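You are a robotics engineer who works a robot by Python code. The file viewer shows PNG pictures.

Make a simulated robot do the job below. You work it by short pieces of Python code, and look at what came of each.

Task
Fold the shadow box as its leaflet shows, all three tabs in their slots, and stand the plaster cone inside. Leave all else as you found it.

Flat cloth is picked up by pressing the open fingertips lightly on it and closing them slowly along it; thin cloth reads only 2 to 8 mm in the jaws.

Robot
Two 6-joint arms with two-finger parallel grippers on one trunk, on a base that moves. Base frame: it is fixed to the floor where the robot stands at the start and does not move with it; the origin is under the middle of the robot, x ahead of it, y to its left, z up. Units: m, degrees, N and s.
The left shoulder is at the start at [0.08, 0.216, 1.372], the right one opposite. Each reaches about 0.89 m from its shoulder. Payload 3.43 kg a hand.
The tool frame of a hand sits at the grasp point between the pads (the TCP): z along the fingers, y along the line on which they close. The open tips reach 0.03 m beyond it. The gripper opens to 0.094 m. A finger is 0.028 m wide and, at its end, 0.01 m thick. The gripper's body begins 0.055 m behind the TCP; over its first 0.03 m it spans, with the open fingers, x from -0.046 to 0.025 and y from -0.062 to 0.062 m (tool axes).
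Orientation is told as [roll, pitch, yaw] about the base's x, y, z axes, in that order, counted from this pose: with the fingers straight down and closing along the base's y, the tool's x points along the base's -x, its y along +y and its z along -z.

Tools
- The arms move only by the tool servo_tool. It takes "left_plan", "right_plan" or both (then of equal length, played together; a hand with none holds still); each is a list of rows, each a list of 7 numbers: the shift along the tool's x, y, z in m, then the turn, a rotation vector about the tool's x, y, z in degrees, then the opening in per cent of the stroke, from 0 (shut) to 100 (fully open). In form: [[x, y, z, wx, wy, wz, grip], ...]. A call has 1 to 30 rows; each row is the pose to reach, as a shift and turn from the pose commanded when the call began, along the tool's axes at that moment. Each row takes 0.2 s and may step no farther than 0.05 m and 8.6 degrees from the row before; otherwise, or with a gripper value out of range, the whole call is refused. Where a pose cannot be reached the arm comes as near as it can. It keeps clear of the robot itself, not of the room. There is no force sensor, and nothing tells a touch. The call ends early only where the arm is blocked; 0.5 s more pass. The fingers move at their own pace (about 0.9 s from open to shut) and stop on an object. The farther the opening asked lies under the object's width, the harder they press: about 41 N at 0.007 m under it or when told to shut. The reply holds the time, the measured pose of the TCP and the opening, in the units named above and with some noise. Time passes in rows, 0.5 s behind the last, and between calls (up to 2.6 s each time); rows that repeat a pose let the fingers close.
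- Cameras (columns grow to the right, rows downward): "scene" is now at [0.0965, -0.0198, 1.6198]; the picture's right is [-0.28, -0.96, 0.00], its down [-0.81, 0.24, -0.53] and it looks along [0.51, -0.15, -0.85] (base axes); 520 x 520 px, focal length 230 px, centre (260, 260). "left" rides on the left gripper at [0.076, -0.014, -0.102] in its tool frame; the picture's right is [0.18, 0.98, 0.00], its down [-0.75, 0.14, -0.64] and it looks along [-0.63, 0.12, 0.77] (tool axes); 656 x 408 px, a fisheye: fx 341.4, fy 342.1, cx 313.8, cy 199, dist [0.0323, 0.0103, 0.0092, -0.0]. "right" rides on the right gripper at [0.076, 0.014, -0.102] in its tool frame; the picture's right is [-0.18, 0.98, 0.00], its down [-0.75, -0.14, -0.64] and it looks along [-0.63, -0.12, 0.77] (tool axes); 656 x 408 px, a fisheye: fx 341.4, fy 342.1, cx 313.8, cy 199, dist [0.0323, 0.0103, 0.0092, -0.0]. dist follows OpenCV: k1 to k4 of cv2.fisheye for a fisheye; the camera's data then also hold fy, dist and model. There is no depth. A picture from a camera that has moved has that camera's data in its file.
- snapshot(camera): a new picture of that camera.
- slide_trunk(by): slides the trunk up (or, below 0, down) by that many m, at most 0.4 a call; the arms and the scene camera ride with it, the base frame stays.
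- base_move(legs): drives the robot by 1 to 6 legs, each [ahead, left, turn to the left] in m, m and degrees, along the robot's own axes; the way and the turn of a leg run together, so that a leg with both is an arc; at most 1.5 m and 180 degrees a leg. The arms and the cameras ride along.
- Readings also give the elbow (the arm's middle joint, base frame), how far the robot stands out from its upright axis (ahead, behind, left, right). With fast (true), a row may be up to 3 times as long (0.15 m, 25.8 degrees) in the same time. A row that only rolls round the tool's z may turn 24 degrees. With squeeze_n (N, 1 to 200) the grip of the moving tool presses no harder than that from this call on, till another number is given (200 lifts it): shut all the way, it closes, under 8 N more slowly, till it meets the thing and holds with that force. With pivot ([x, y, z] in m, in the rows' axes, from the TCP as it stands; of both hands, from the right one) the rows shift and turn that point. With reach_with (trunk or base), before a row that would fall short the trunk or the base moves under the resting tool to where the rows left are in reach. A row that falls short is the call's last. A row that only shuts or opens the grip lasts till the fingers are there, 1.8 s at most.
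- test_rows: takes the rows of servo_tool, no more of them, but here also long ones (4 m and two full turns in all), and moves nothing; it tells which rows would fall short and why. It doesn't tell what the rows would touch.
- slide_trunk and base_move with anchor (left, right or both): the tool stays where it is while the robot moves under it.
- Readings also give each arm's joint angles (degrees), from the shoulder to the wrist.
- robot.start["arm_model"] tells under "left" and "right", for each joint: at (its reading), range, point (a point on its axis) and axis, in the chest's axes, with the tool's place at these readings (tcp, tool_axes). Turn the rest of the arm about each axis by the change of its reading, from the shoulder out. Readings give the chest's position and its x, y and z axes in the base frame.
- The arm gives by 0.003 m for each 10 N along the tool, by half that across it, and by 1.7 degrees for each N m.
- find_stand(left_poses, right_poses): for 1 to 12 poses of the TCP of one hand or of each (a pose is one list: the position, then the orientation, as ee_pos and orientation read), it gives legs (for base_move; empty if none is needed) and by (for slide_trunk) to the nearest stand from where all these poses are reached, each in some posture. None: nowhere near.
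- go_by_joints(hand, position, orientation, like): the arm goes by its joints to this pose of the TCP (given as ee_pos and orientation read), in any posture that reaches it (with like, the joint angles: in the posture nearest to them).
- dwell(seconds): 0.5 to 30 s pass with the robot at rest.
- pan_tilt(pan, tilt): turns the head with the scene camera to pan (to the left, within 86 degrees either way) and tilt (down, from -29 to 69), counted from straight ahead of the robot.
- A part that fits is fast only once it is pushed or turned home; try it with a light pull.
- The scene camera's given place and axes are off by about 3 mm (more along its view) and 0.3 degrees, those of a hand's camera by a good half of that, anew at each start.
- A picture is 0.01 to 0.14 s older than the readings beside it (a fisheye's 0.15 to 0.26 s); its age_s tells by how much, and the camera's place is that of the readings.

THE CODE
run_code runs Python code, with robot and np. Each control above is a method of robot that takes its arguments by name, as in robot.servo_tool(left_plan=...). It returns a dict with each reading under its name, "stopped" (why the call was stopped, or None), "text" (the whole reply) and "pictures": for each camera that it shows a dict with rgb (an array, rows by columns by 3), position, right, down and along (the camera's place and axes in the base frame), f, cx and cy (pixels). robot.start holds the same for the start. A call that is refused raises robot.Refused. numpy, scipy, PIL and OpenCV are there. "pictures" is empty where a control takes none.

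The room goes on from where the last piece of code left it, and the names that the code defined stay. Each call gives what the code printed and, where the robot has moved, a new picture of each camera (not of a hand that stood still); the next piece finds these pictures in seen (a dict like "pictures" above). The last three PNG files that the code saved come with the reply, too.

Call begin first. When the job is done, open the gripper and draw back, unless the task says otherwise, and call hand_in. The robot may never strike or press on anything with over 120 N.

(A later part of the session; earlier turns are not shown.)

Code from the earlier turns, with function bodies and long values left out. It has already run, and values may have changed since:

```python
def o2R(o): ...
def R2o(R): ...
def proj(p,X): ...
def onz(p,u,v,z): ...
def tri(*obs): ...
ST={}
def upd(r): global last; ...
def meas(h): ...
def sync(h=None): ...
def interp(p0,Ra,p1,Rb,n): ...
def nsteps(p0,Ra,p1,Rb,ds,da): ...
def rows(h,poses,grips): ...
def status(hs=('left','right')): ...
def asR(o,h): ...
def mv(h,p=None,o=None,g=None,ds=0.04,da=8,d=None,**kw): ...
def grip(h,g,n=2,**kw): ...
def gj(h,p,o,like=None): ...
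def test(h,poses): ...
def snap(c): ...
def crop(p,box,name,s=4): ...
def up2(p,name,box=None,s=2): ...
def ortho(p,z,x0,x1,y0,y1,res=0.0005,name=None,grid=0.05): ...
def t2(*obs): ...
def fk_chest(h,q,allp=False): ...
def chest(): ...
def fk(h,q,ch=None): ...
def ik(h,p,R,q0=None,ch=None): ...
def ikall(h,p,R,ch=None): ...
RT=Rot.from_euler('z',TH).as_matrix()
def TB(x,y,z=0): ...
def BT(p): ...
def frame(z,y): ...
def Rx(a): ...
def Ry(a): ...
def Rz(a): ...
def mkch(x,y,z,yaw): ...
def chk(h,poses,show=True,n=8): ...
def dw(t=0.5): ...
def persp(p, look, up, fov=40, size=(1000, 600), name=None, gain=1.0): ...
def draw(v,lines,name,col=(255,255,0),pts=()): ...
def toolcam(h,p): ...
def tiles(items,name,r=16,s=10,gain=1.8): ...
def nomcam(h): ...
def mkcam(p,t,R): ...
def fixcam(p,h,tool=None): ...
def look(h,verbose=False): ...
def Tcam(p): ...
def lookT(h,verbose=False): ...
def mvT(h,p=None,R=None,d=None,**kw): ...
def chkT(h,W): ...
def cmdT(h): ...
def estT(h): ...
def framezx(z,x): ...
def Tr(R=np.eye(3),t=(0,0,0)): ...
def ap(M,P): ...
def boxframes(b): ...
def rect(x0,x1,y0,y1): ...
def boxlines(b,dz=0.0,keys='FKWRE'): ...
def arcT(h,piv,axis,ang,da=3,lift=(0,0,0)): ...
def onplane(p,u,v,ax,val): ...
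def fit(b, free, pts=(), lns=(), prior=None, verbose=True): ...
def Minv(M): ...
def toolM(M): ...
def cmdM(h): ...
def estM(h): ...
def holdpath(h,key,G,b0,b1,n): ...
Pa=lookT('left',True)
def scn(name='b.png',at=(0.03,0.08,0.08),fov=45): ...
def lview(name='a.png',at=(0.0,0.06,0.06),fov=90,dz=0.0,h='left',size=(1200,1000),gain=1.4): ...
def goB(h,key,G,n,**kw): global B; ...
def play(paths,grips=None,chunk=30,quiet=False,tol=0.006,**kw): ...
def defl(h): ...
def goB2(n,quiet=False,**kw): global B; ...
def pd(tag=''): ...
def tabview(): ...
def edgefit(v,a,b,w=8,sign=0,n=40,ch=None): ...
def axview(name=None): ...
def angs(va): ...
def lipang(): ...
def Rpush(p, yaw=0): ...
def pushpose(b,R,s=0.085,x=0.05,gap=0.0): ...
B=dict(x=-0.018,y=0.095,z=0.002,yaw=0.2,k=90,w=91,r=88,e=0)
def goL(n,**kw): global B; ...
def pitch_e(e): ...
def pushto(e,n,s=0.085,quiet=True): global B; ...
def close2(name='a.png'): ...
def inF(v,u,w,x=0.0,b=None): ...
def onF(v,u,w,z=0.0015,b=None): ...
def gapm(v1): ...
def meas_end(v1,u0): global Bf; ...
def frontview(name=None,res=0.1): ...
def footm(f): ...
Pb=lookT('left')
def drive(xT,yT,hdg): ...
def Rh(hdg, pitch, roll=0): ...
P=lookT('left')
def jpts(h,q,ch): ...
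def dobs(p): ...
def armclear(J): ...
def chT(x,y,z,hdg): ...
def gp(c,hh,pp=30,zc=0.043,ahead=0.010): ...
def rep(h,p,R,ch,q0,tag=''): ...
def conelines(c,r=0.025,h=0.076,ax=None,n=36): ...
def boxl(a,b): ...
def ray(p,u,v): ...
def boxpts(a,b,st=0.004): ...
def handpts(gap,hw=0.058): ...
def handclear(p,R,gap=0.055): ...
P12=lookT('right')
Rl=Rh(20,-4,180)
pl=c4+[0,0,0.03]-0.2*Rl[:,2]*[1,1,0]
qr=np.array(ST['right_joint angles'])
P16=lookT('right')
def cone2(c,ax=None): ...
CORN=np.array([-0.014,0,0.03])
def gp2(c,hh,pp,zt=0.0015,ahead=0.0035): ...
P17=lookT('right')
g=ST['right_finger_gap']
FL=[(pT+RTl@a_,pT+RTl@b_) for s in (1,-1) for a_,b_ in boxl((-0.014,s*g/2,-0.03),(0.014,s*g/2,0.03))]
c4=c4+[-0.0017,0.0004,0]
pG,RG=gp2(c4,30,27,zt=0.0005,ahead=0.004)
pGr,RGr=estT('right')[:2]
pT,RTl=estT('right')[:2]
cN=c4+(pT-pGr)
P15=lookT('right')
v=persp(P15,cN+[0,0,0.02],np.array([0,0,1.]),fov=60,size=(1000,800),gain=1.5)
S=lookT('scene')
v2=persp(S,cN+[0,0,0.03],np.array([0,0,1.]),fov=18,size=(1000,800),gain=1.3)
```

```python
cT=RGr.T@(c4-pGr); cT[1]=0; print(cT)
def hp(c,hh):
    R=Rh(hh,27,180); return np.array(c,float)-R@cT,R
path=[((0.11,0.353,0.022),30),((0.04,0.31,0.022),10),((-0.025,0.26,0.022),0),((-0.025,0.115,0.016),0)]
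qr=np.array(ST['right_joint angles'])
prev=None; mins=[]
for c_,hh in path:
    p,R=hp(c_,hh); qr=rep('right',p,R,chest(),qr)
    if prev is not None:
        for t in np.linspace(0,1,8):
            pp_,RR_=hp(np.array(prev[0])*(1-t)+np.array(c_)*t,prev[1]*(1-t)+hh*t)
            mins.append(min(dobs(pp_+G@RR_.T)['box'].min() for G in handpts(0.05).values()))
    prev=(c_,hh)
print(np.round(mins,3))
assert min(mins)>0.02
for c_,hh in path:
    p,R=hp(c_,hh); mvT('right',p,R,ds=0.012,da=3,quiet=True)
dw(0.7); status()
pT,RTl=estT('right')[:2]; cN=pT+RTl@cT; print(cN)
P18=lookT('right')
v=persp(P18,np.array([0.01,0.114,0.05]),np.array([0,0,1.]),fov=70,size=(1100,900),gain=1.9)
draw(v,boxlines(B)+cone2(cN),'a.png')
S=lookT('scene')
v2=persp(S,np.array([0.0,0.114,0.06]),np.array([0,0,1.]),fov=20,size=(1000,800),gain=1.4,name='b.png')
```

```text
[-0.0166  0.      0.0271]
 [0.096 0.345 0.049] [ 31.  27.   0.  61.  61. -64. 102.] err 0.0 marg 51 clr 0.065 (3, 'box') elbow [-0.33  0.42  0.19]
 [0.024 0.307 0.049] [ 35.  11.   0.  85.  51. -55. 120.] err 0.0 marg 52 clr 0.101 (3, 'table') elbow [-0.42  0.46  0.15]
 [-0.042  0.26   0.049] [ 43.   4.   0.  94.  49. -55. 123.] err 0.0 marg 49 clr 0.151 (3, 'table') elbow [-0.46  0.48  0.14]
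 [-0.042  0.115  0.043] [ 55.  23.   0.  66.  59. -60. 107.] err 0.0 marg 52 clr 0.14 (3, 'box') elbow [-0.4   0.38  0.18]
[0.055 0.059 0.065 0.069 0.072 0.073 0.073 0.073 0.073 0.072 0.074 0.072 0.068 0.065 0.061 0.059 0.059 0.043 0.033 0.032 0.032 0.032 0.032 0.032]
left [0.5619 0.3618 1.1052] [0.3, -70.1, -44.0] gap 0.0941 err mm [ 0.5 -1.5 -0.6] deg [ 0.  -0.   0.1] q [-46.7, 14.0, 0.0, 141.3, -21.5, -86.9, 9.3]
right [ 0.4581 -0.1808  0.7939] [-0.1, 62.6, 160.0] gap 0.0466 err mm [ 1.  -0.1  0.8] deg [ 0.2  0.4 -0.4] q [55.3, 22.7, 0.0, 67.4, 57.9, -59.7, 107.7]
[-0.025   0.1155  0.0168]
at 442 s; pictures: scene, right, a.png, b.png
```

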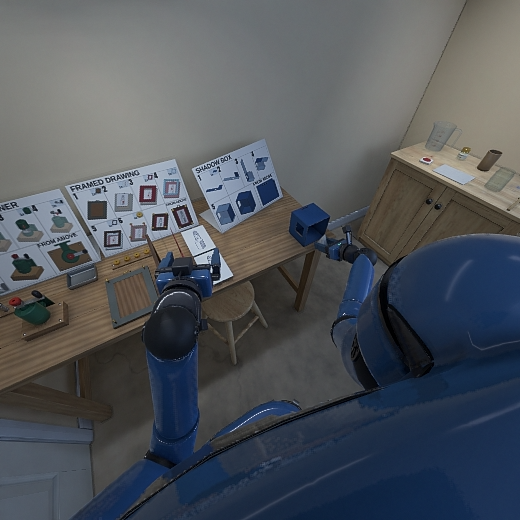

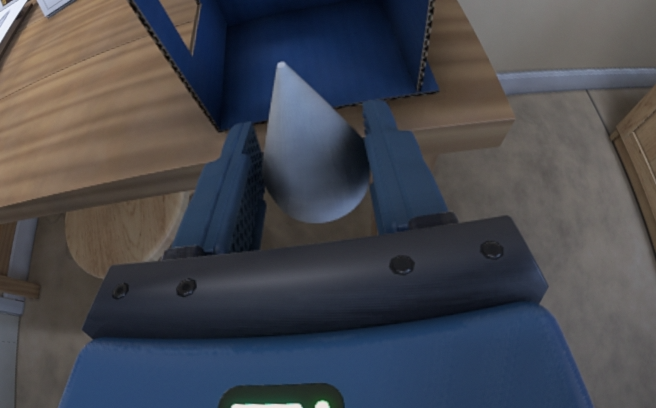

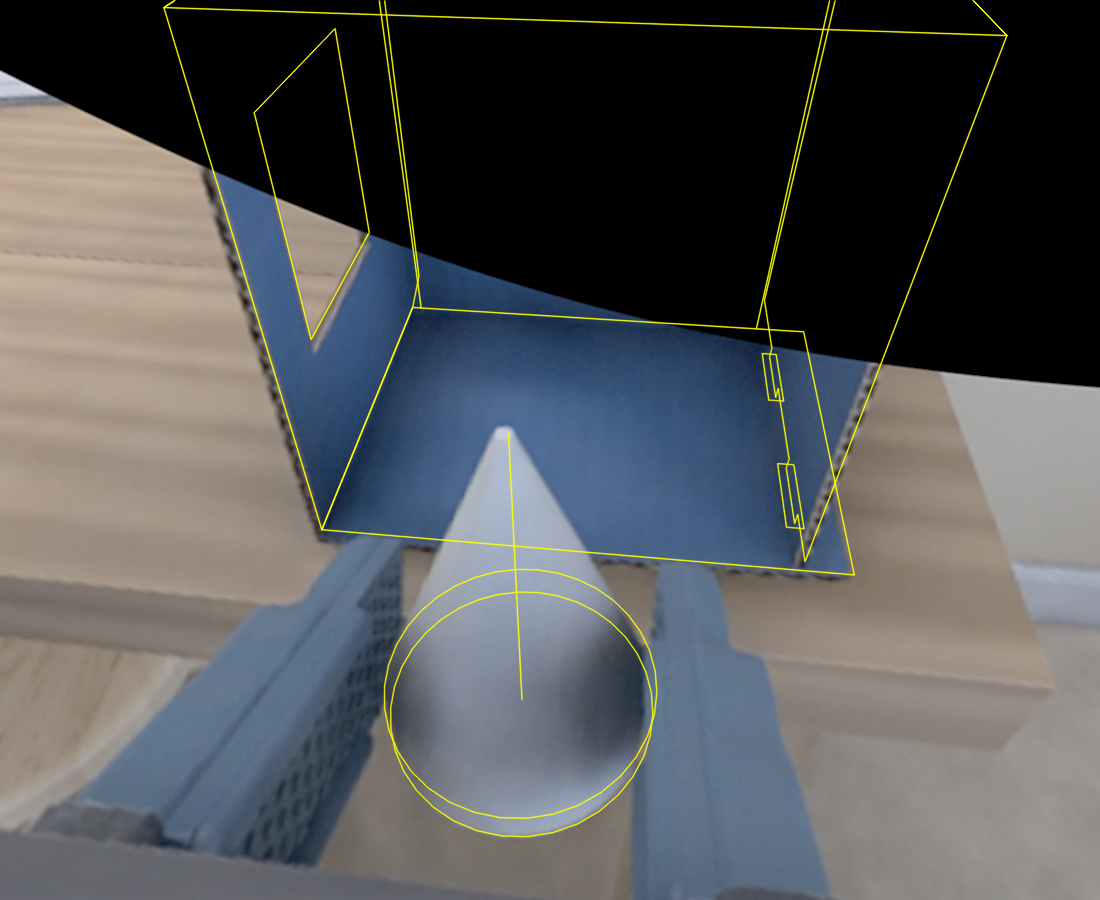

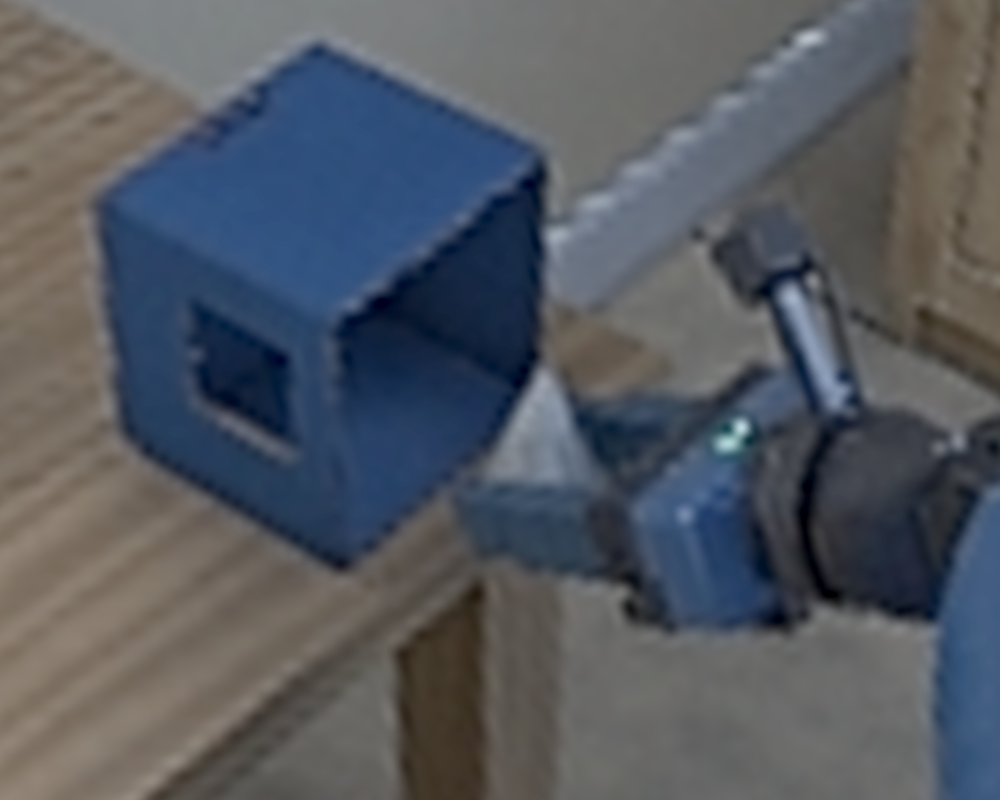

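```python
p,R=hp((0.055,0.115,0.013),0); mvT('right',p,R,ds=0.008)
dw(0.7)
pT,RTl=estT('right')[:2]; cN=pT+RTl@cT; print(cN)
P18=lookT('right')
v=persp(P18,np.array([0.04,0.114,0.04]),np.array([1.,0,0.3]),fov=80,size=(1100,900),gain=2.0)
draw(v,boxlines(B)+cone2(cN),'a.png')
S=lookT('scene')
v2=persp(S,np.array([0.03,0.114,0.07]),np.array([0,0,1.]),fov=18,size=(1000,800),gain=1.5,name='b.png')
```

```text
right [ 0.5316 -0.2058  0.7904] [-0.1, 62.7, 160.0] gap 0.0466 err mm [-0.9  1.6  0.3] deg [ 0.1  0.3 -0.4] q [48.3, 33.2, 0.0, 49.5, 60.3, -50.0, 104.3]
[0.0535 0.1162 0.013 ]
at 445 s; pictures: scene, right, a.png, b.png
```

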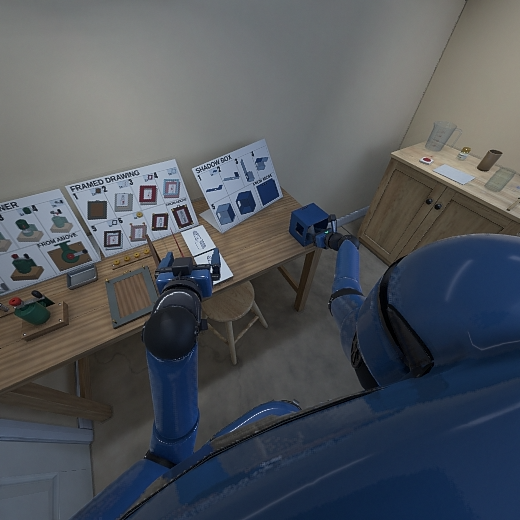

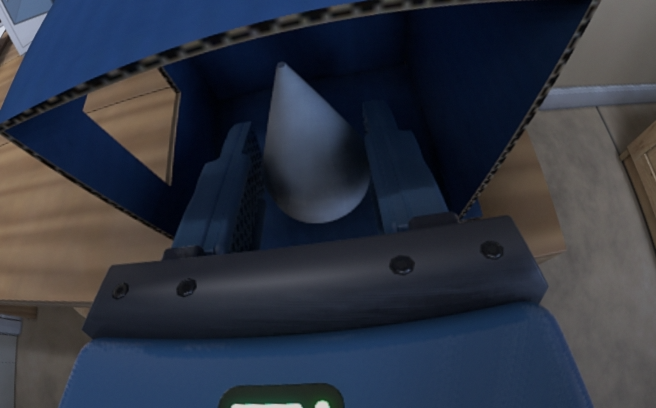

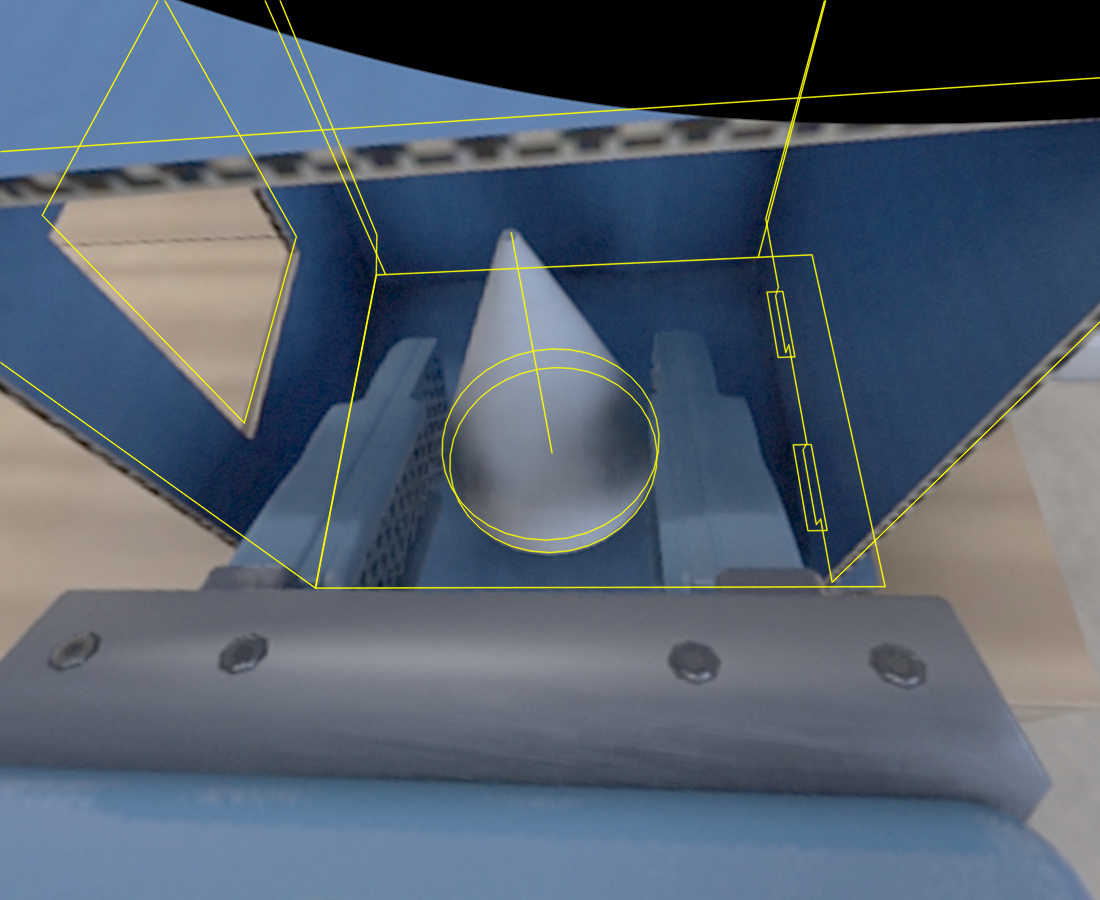

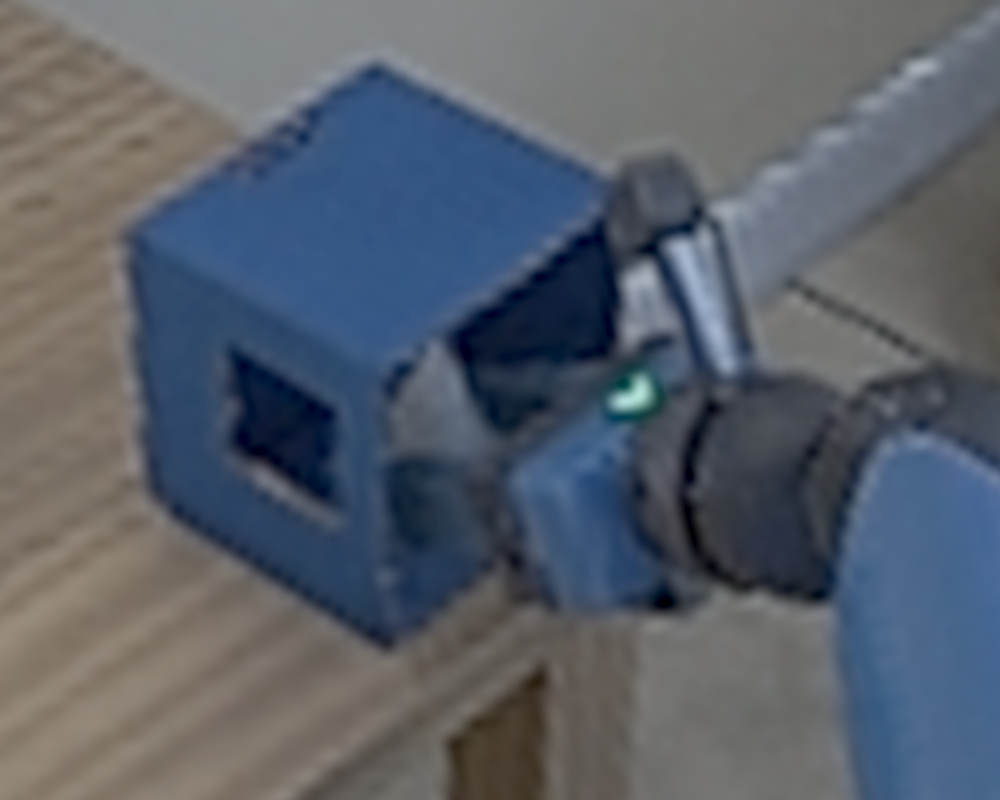

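```python
p,R=hp((0.072,0.1145,0.011),0); mvT('right',p,R,ds=0.005)
for z in (0.006,0.0035,0.0022):
    p,R=hp((0.072,0.1145,z),0); mvT('right',p,R,ds=0.0025)
    pT,RTl=estT('right')[:2]; print(z,pT+RTl@cT)
dw(0.5)
pT,RTl=estT('right')[:2]; cN=pT+RTl@cT; print(cN)
P18=lookT('right')
v=persp(P18,np.array([0.05,0.114,0.03]),np.array([1.,0,0.3]),fov=80,size=(1100,900),gain=2.0)
draw(v,boxlines(B)+cone2(cN),'a.png')
S=lookT('scene')
v2=persp(S,np.array([0.03,0.114,0.07]),np.array([0,0,1.]),fov=18,size=(1000,800),gain=1.5,name='b.png')
```

```text
right [ 0.5471 -0.2121  0.7889] [-0.1, 62.6, 160.0] gap 0.0466 err mm [-1.3  1.4  0.8] deg [ 0.2  0.4 -0.4] q [47.1, 36.5, 0.0, 43.3, 62.2, -47.5, 101.7]
right [ 0.5485 -0.2124  0.7831] [-0.1, 62.7, 160.0] gap 0.0466 err mm [ 0.1  1.1 -0. ] deg [ 0.1  0.3 -0.4] q [47.1, 37.2, 0.0, 41.0, 63.5, -46.8, 99.8]
0.006 [0.0708 0.1154 0.0059]
right [ 0.5477 -0.2131  0.7815] [-0.1, 62.6, 160.0] gap 0.0466 err mm [-0.7  0.4  0.9] deg [ 0.2  0.4 -0.4] q [47.0, 37.6, 0.0, 39.8, 64.2, -46.4, 98.8]
0.0035 [0.071  0.1152 0.0038]
right [ 0.5474 -0.2128  0.7812] [-0.1, 62.7, 160.0] gap 0.0466 err mm [-1.   0.7  1.9] deg [ 0.1  0.3 -0.4] q [47.1, 37.6, 0.0, 39.7, 64.3, -46.4, 98.6]
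0.0022 [0.0704 0.115  0.0035]
[0.0703 0.1152 0.0032]
at 448 s; pictures: scene, right, a.png, b.png
```

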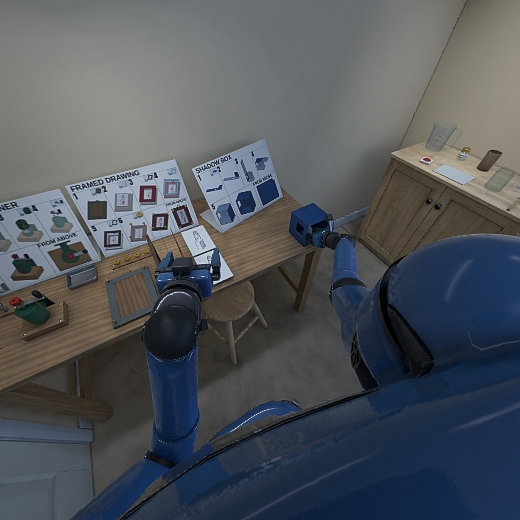

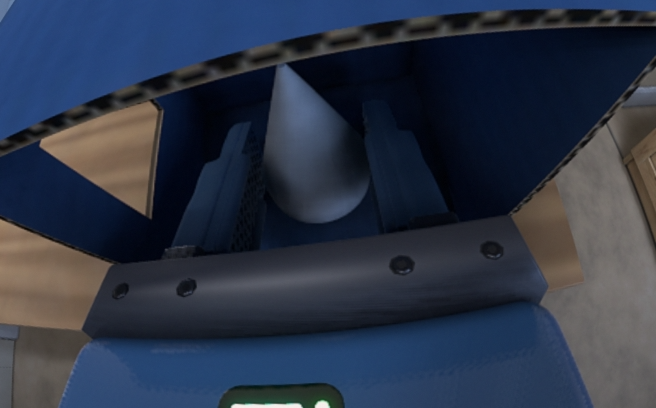

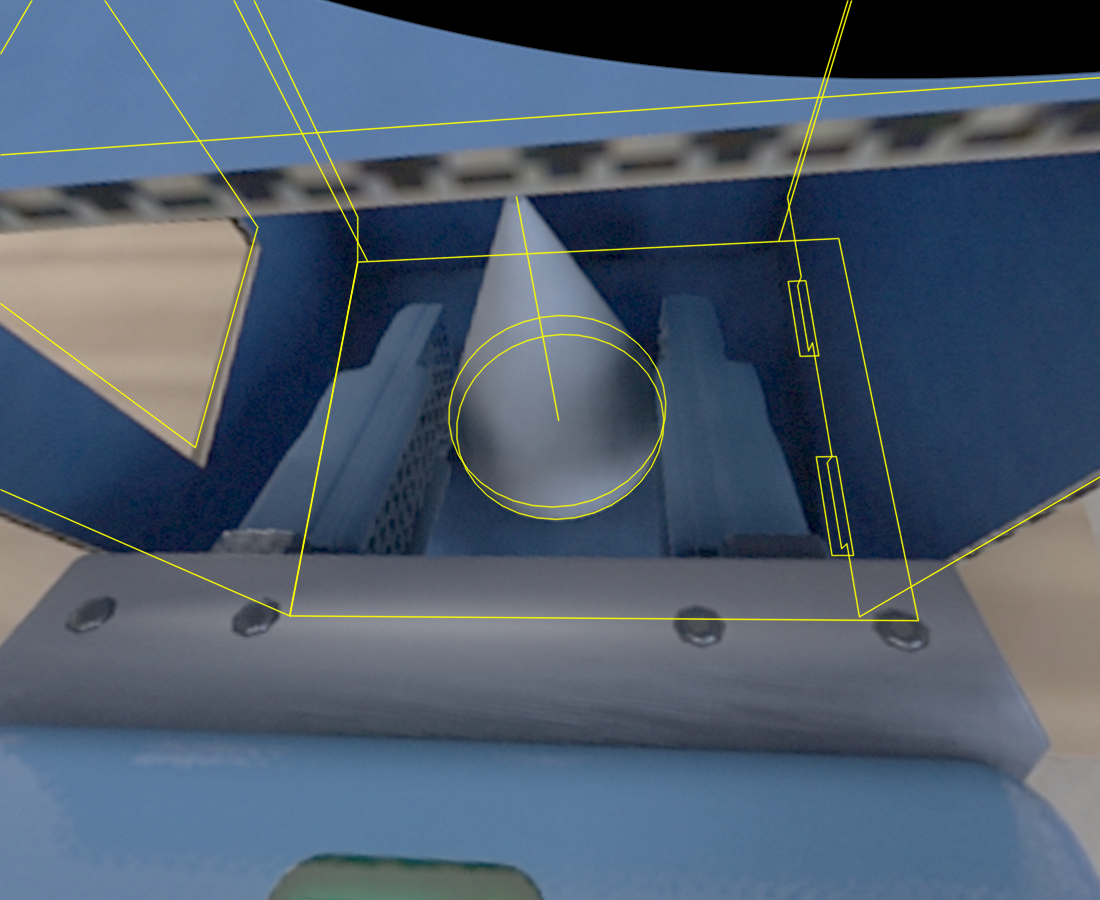

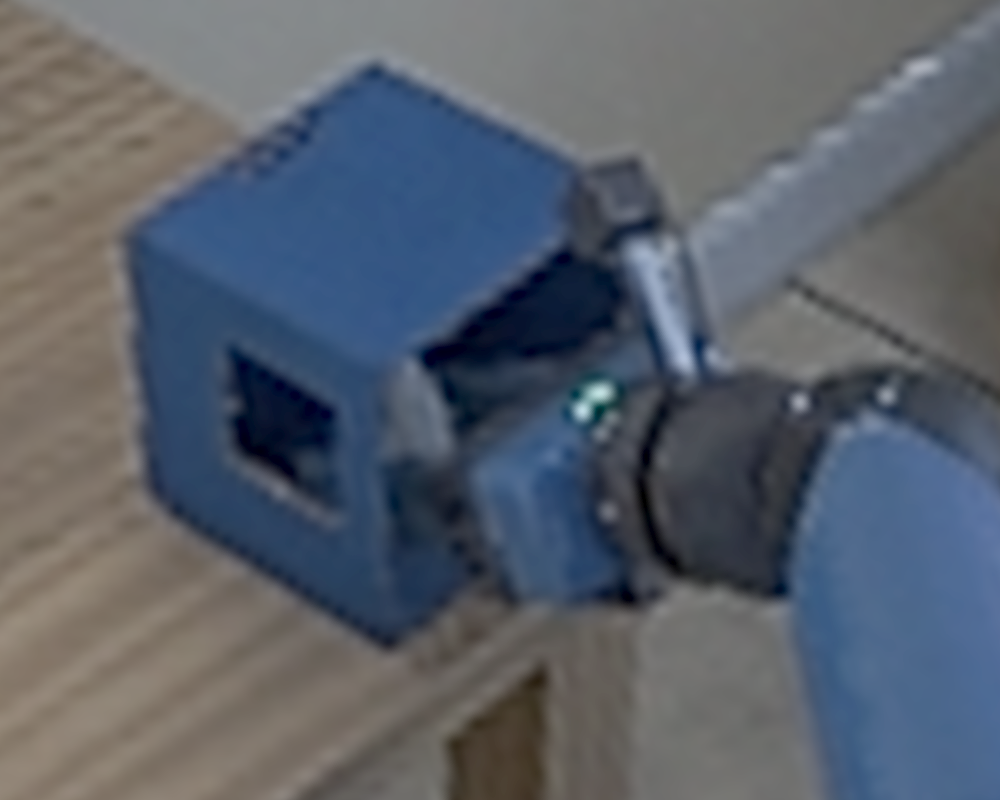

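```python
p,R=hp((0.072,0.1145,0.003),0); mvT('right',p,R,ds=0.0025)
grip('right',56,n=2); grip('right',62,n=2)
mvT('right',d=[0,0,0.014],ds=0.005)
mvT('right',d=[-0.06,0,0.004],ds=0.008)
mvT('right',d=[-0.05,0,0.01],ds=0.015)
mvT('right',np.array([-0.085,0.12,0.06]),Rh(0,-3,180),g=100,ds=0.02,da=5)
dw(0.8)
P19=lookT('right')
v=persp(P19,np.array([0.06,0.114,0.055]),np.array([0,0,1.]),fov=50,size=(1200,1000),gain=2.0,name='b.png')
draw(v,boxlines(B)+cone2([0.0705,0.115,0.0033]),'a.png')
```

```text
right [ 0.5475 -0.2129  0.7811] [-0.1, 62.7, 160.0] gap 0.0466 err mm [-0.9  0.6  1. ] deg [ 0.1  0.3 -0.4] q [47.1, 37.6, 0.0, 39.6, 64.4, -46.4, 98.5]
right [ 0.5477 -0.2131  0.7817] [-0.1, 62.7, 160.0] gap 0.0526 err mm [-0.7  0.4  1.6] deg [ 0.1  0.3 -0.4] q [47.1, 37.6, 0.0, 39.8, 64.3, -46.4, 98.7]
right [ 0.5477 -0.2127  0.7795] [-0.1, 62.7, 160.0] gap 0.0587 err mm [-0.7  0.8 -0.6] deg [ 0.1  0.3 -0.4] q [47.1, 37.4, 0.0, 40.0, 64.2, -46.5, 98.8]
right [ 0.5465 -0.2124  0.7959] [0.0, 62.7, 160.2] gap 0.0587 err mm [-1.9  1.1  1.8] deg [ 0.1  0.3 -0.3] q [47.0, 36.1, 0.0, 45.3, 60.9, -48.2, 103.6]
right [ 0.4917 -0.1922  0.7997] [-0.1, 62.8, 160.1] gap 0.0587 err mm [-0.1  1.3  1.6] deg [ 0.1  0.2 -0.3] q [52.0, 26.9, 0.0, 61.6, 57.7, -56.1, 108.2]
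right [ 0.4438 -0.1743  0.8108] [-0.1, 62.8, 160.2] gap 0.0587 err mm [-0.9  2.5  2.7] deg [ 0.1  0.2 -0.2] q [56.6, 20.8, 0.0, 73.1, 56.6, -62.9, 110.6]
right [ 0.4169 -0.1592  0.8101] [-179.8, 86.7, -19.8] gap 0.0937 err mm [-1.   2.3  0.1] deg [-0.1 -0.3 -0.5] q [61.9, 19.4, 0.0, 56.1, 101.0, -64.0, 72.1]
at 458 s; pictures: scene, right, b.png, a.png
```

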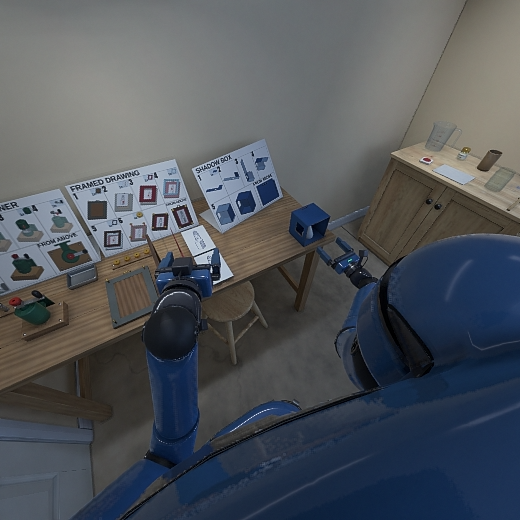

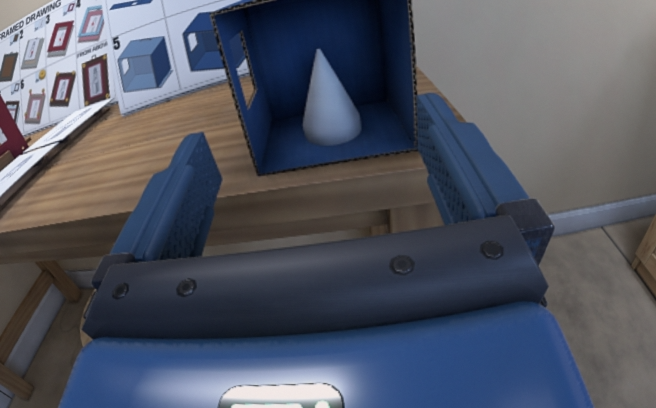

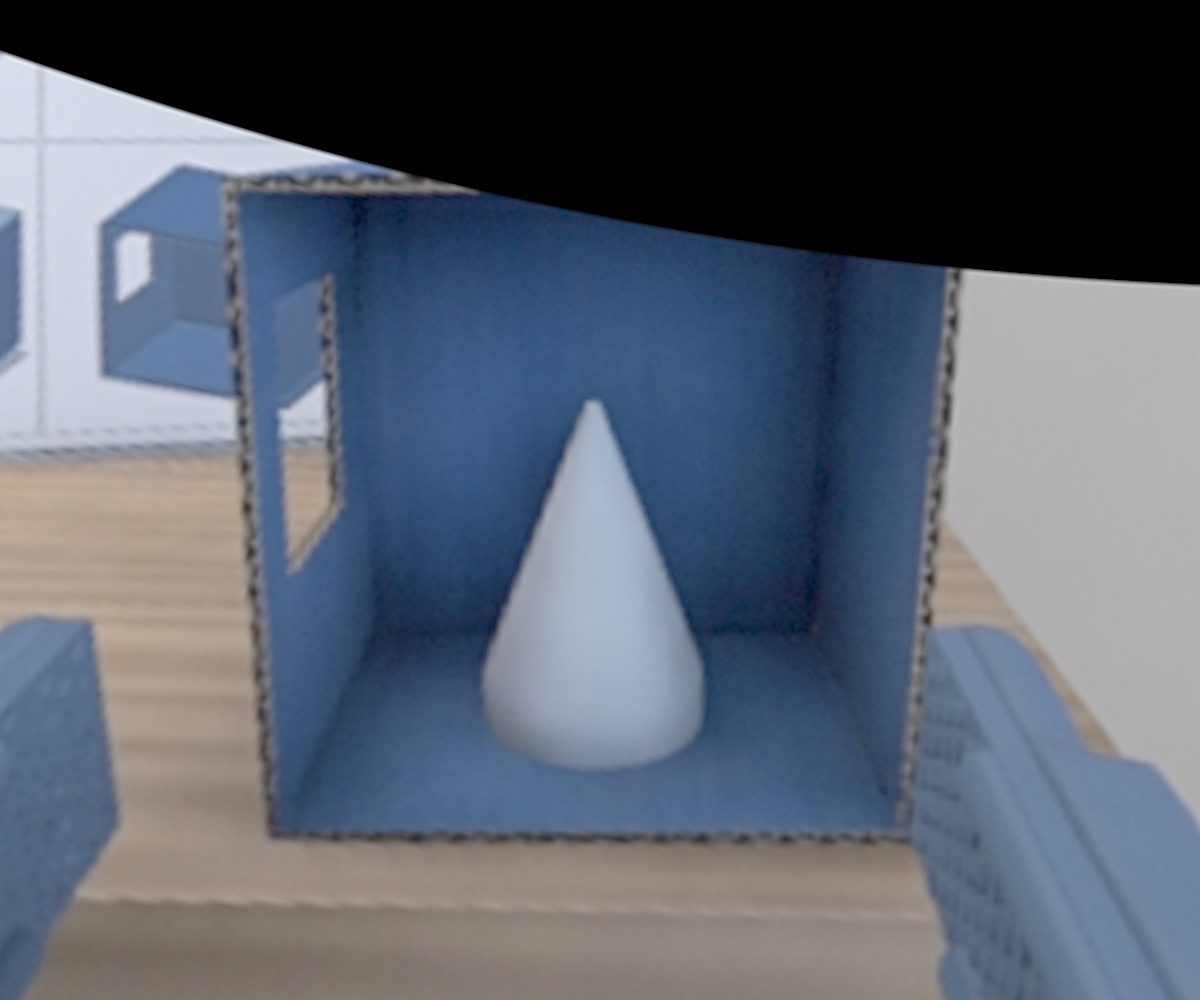

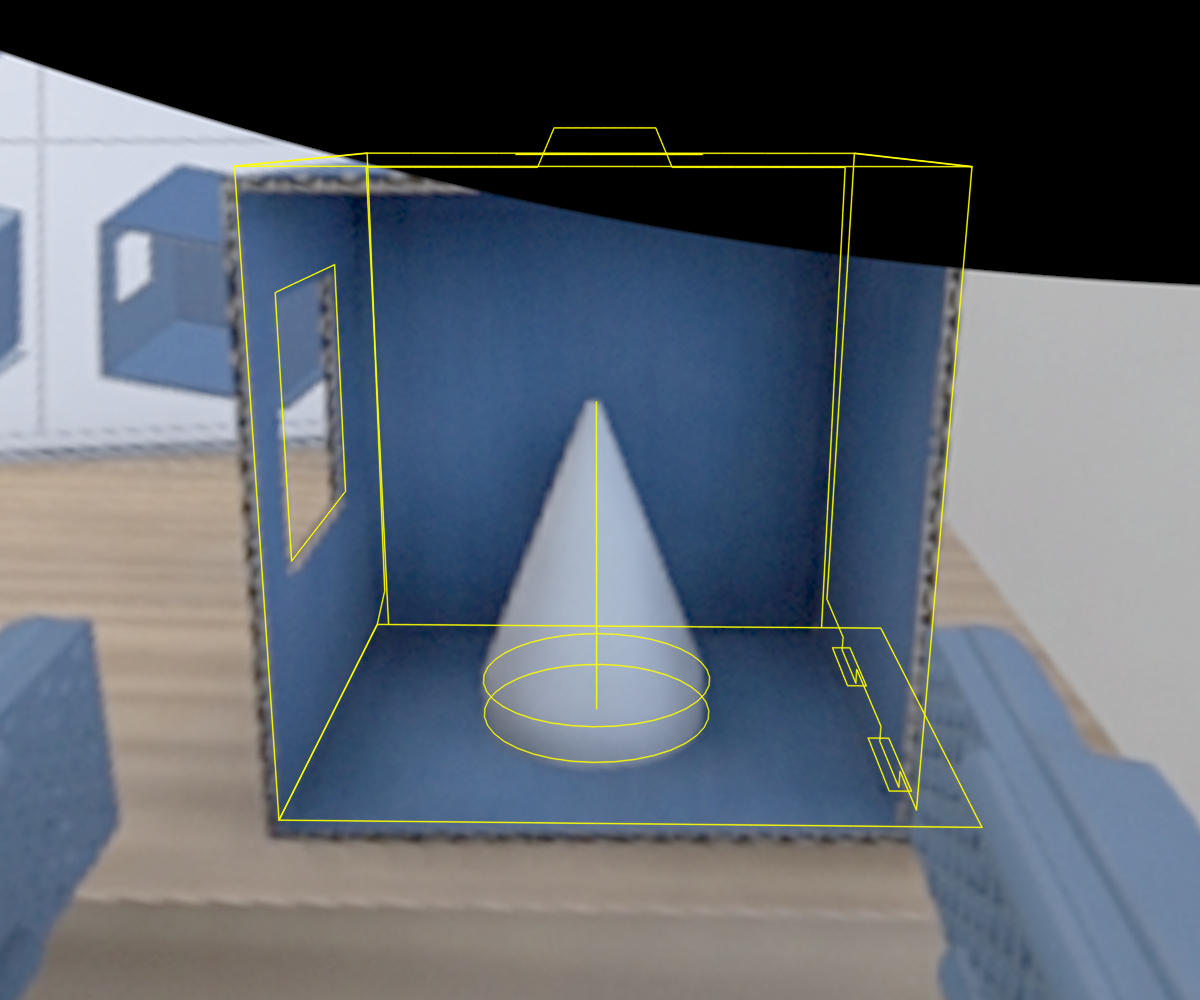

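```python
qr=np.array(ST['right_joint angles'])
W=[(np.array([-0.085,0.03,0.07]),Rh(10,5,180)),(np.array([-0.06,0.10,0.20]),Rh(0,8,180))]
for p,R in W: qr=rep('right',p,R,chest(),qr)
qq,e,m=ik('right',TB(*W[0][0]),RT@W[0][1],np.array(ST['right_joint angles']),chest())
assert e<1e-4 and m>10
mvT('right',*W[0],ds=0.025,da=5); dw(0.8)
Pa=lookT('right')
persp(Pa,np.array([0.06,0.055,0.02]),np.array([0,0,1.]),fov=30,size=(1100,900),gain=2.2,name='a.png')
mvT('right',*W[1],ds=0.025,da=5); dw(0.8)
Pb=lookT('right')
persp(Pb,np.array([0.07,0.114,0.08]),np.array([0,0,1.]),fov=42,size=(1100,1000),gain=1.8,name='b.png')
```

```text
[-0.085  0.03   0.07 ] [ 67.  49.   0.  13.  91. -74.  62.] err 0.0612 marg 11 clr 0.193 (3, 'table') elbow [-0.39  0.25  0.28]
 [-0.06  0.1   0.2 ] [ 60.  22.   0.  84.  72. -65. 113.] err 0.0 marg 47 clr 0.192 (3, 'box') elbow [-0.42  0.37  0.17]
Traceback (most recent call last):
  File "code127", line 5, in <module>
    assert e<1e-4 and m>10
           ^^^^^^^^^^^^^^^
AssertionError
at 458 s; pictures: none, as the robot has not moved
```

```python
drive(-0.585,0.62,0)
qr=np.array(ST['right_joint angles'])
W=[(np.array([-0.075,0.02,0.065]),Rh(5,5,180)),(np.array([-0.06,0.10,0.20]),Rh(0,8,180))]
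for p,R in W:
    qq,e,m=ik('right',TB(*p),RT@R,qr,chest()); print(qq.round(),e,m); assert e<1e-4 and m>10
mvT('right',*W[0],ds=0.025,da=5); dw(0.8)
Pa=lookT('right')
va=persp(Pa,np.array([0.06,0.055,0.02]),np.array([0,0,1.]),fov=30,size=(1100,900),gain=2.2,name='a.png')
mvT('right',*W[1],ds=0.025,da=5); dw(0.8)
Pb=lookT('right')
vb=persp(Pb,np.array([0.07,0.114,0.08]),np.array([0,0,1.]),fov=42,size=(1100,1000),gain=1.8,name='b.png')
```

```text
None
[-0.5848  0.6169  0.4944] -0.023939458155659565 [0.529, 0.375, 0.314, 0.677]
[ 60.  18.   0.  64.  88. -65.  84.] 1.315176780140119e-15 46.602077003938625
[ 51.   7.   0. 106.  64. -59. 123.] 2.8325305860806836e-15 40.8598248321684
right [ 0.3939 -0.2576  0.8144] [1.1, 85.0, 166.7] gap 0.0937 err mm [-0.1  1.5 -0.6] deg [-0.1  0.   0.1] q [60.4, 18.3, 0.0, 64.0, 88.2, -65.2, 83.7]
right [ 0.4351 -0.1877  0.9513] [0.0, 81.8, 160.7] gap 0.0937 err mm [0.3 1.  1.3] deg [0.1 0.2 0.2] q [51.2, 6.9, 0.0, 106.2, 64.2, -59.2, 123.2]
at 464 s; pictures: scene, right, left, a.png, b.png
```

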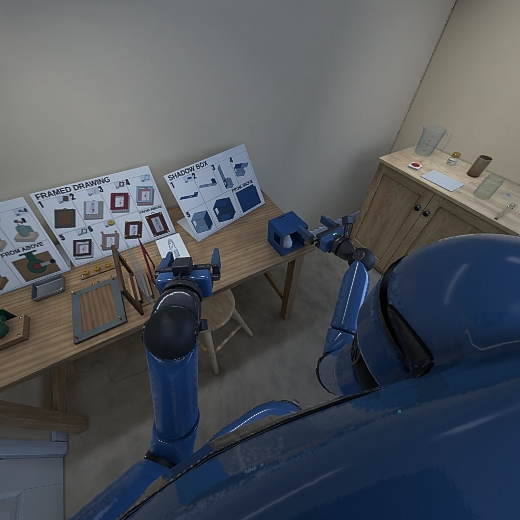

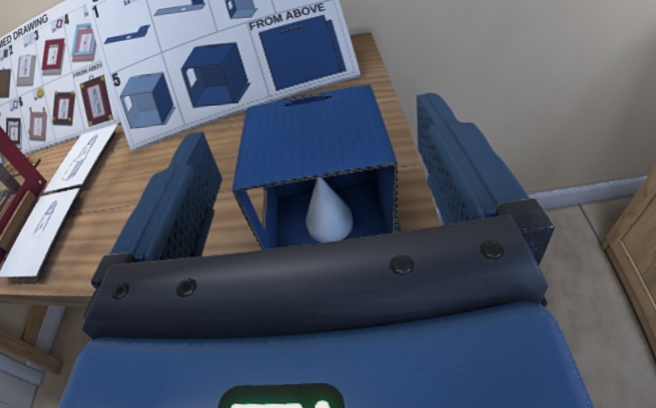

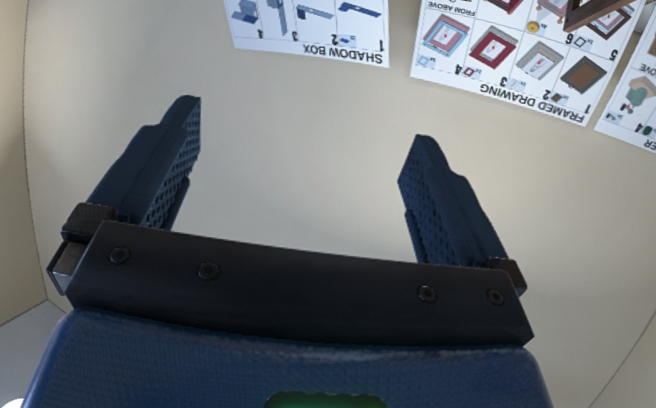

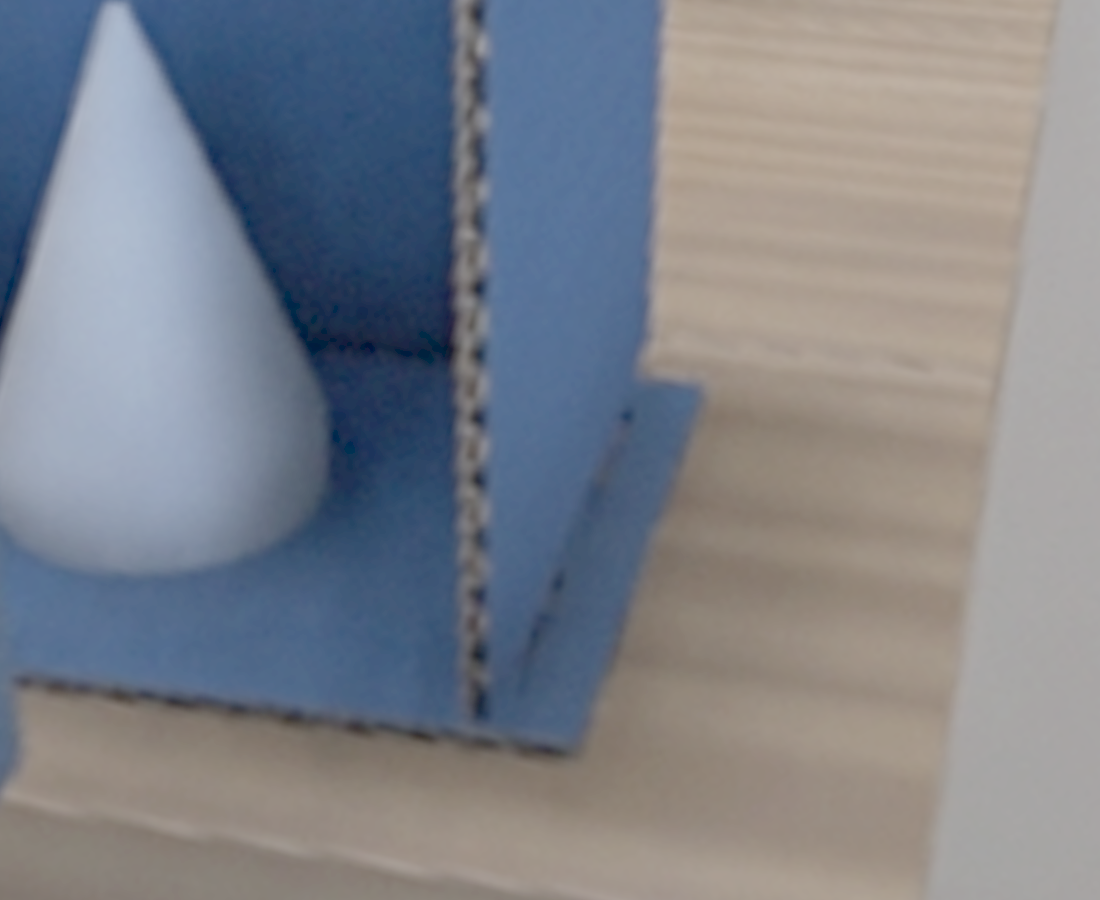

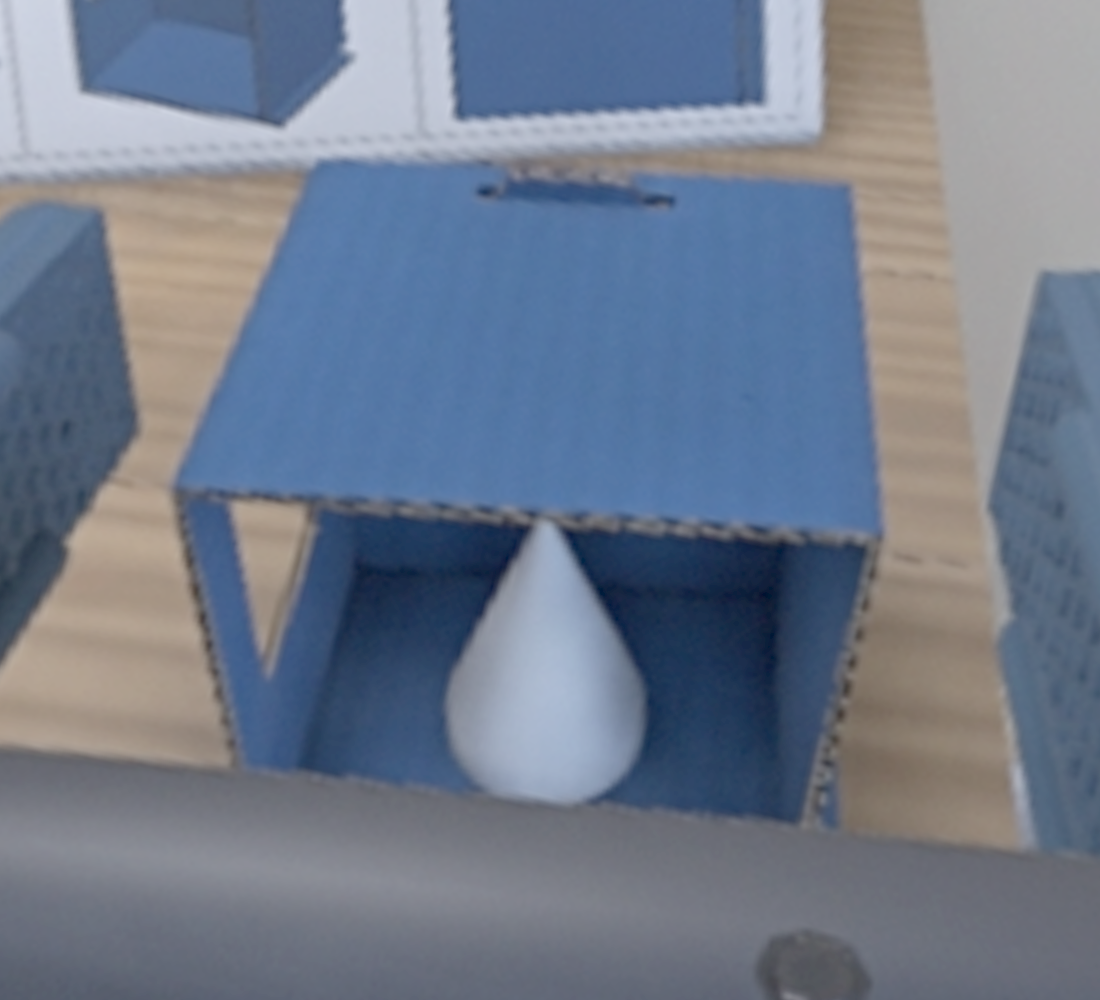

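```python
p,R=np.array([-0.15,0.10,0.20]),Rh(0,8,180)
qq,e,m=ik('right',TB(*p),RT@R,np.array(ST['right_joint angles']),chest()); print(qq.round(),e,m); assert e<1e-4 and m>10
mvT('right',p,R,ds=0.03)
upd(robot.pan_tilt(pan=-5,tilt=42)); dw(5.0)
S=lookT('scene')
vb=persp(S,np.array([0.2,0.72,0.03]),np.array([0,0,1.]),fov=85,size=(1400,700),gain=1.3,name='b.png')
S0=dict(robot.start['pictures']['scene'])
S0['position']=BT(np.array(S0['position']))
for k in ('right','down','along'): S0[k]=RT.T@np.array(S0[k])
va=persp(S0,np.array([0.2,0.6,0.03]),np.array([0,0,1.]),fov=85,size=(1400,700),gain=1.3,name='a.png')
```

```text
[ 63.  -1.   0. 115.  71. -69. 120.] 1.0484990204623687e-15 32.292022809094746
right [ 0.3496 -0.1596  0.9494] [0.3, 81.7, 160.8] gap 0.0937 err mm [-0.4 -0.9 -0.6] deg [0.1 0.3 0. ] q [63.5, -0.4, 0.0, 114.8, 70.7, -70.0, 119.7]
at 472 s; pictures: scene, right, b.png, a.png
```

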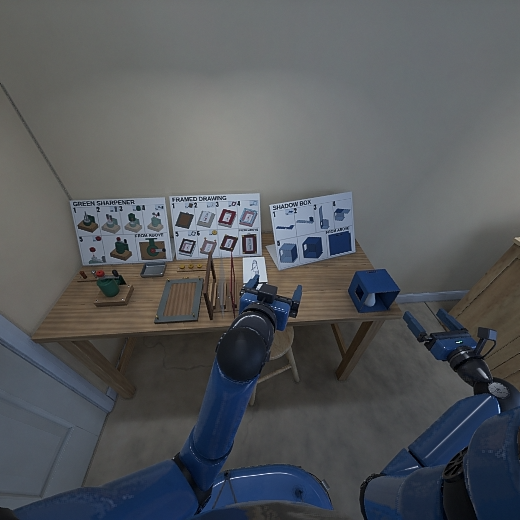

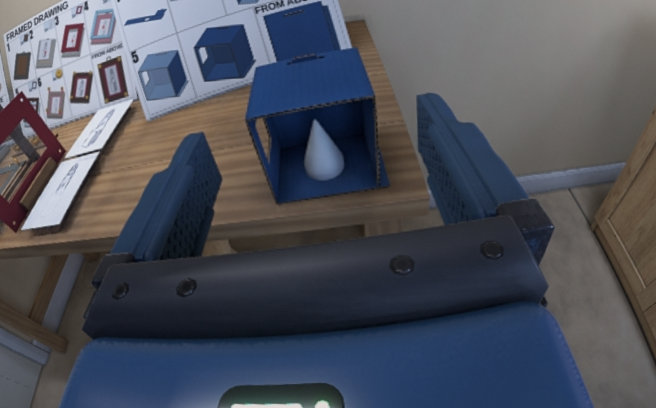

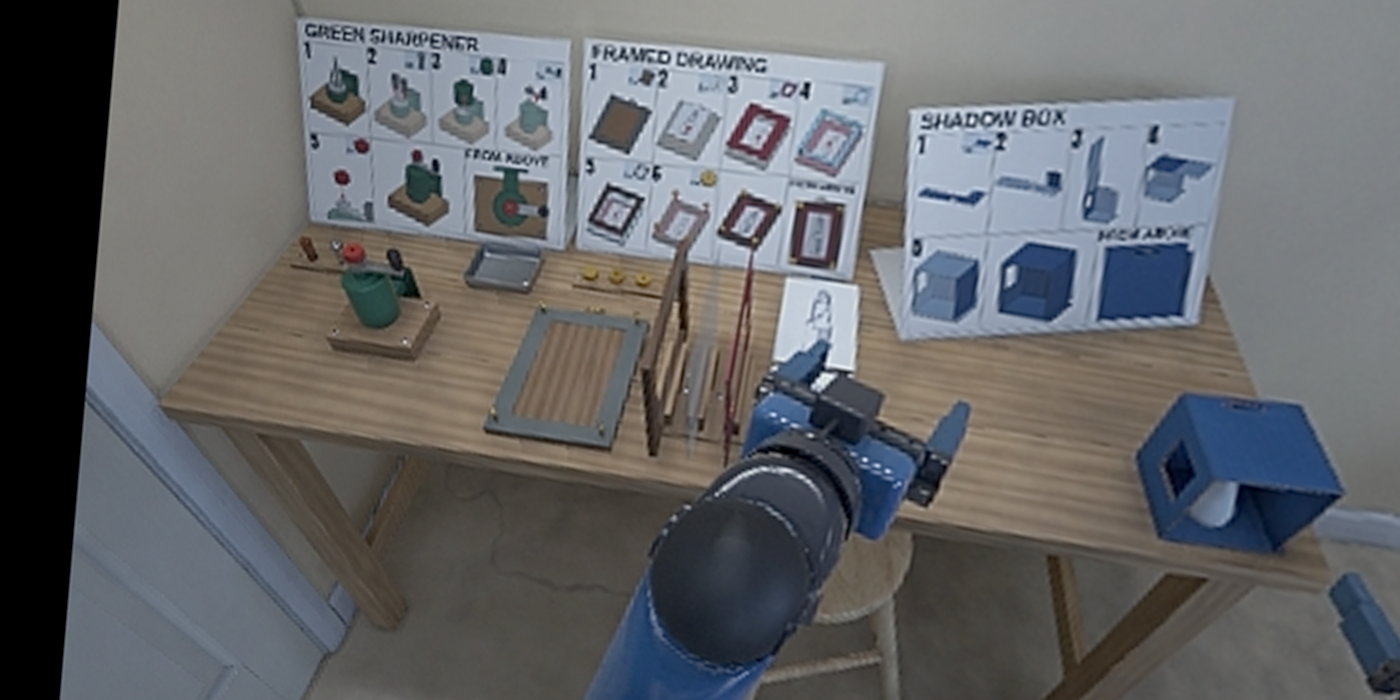

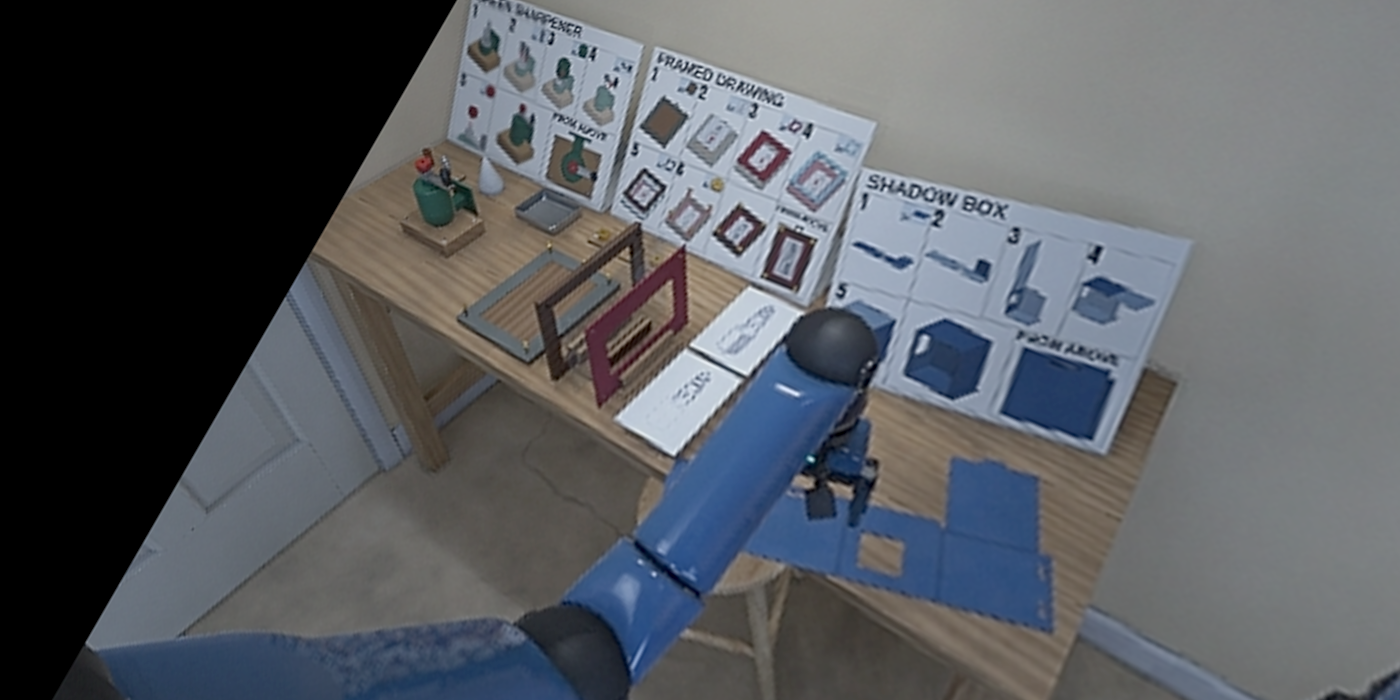

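Request:
hand_in()

```text
Handed in.
```

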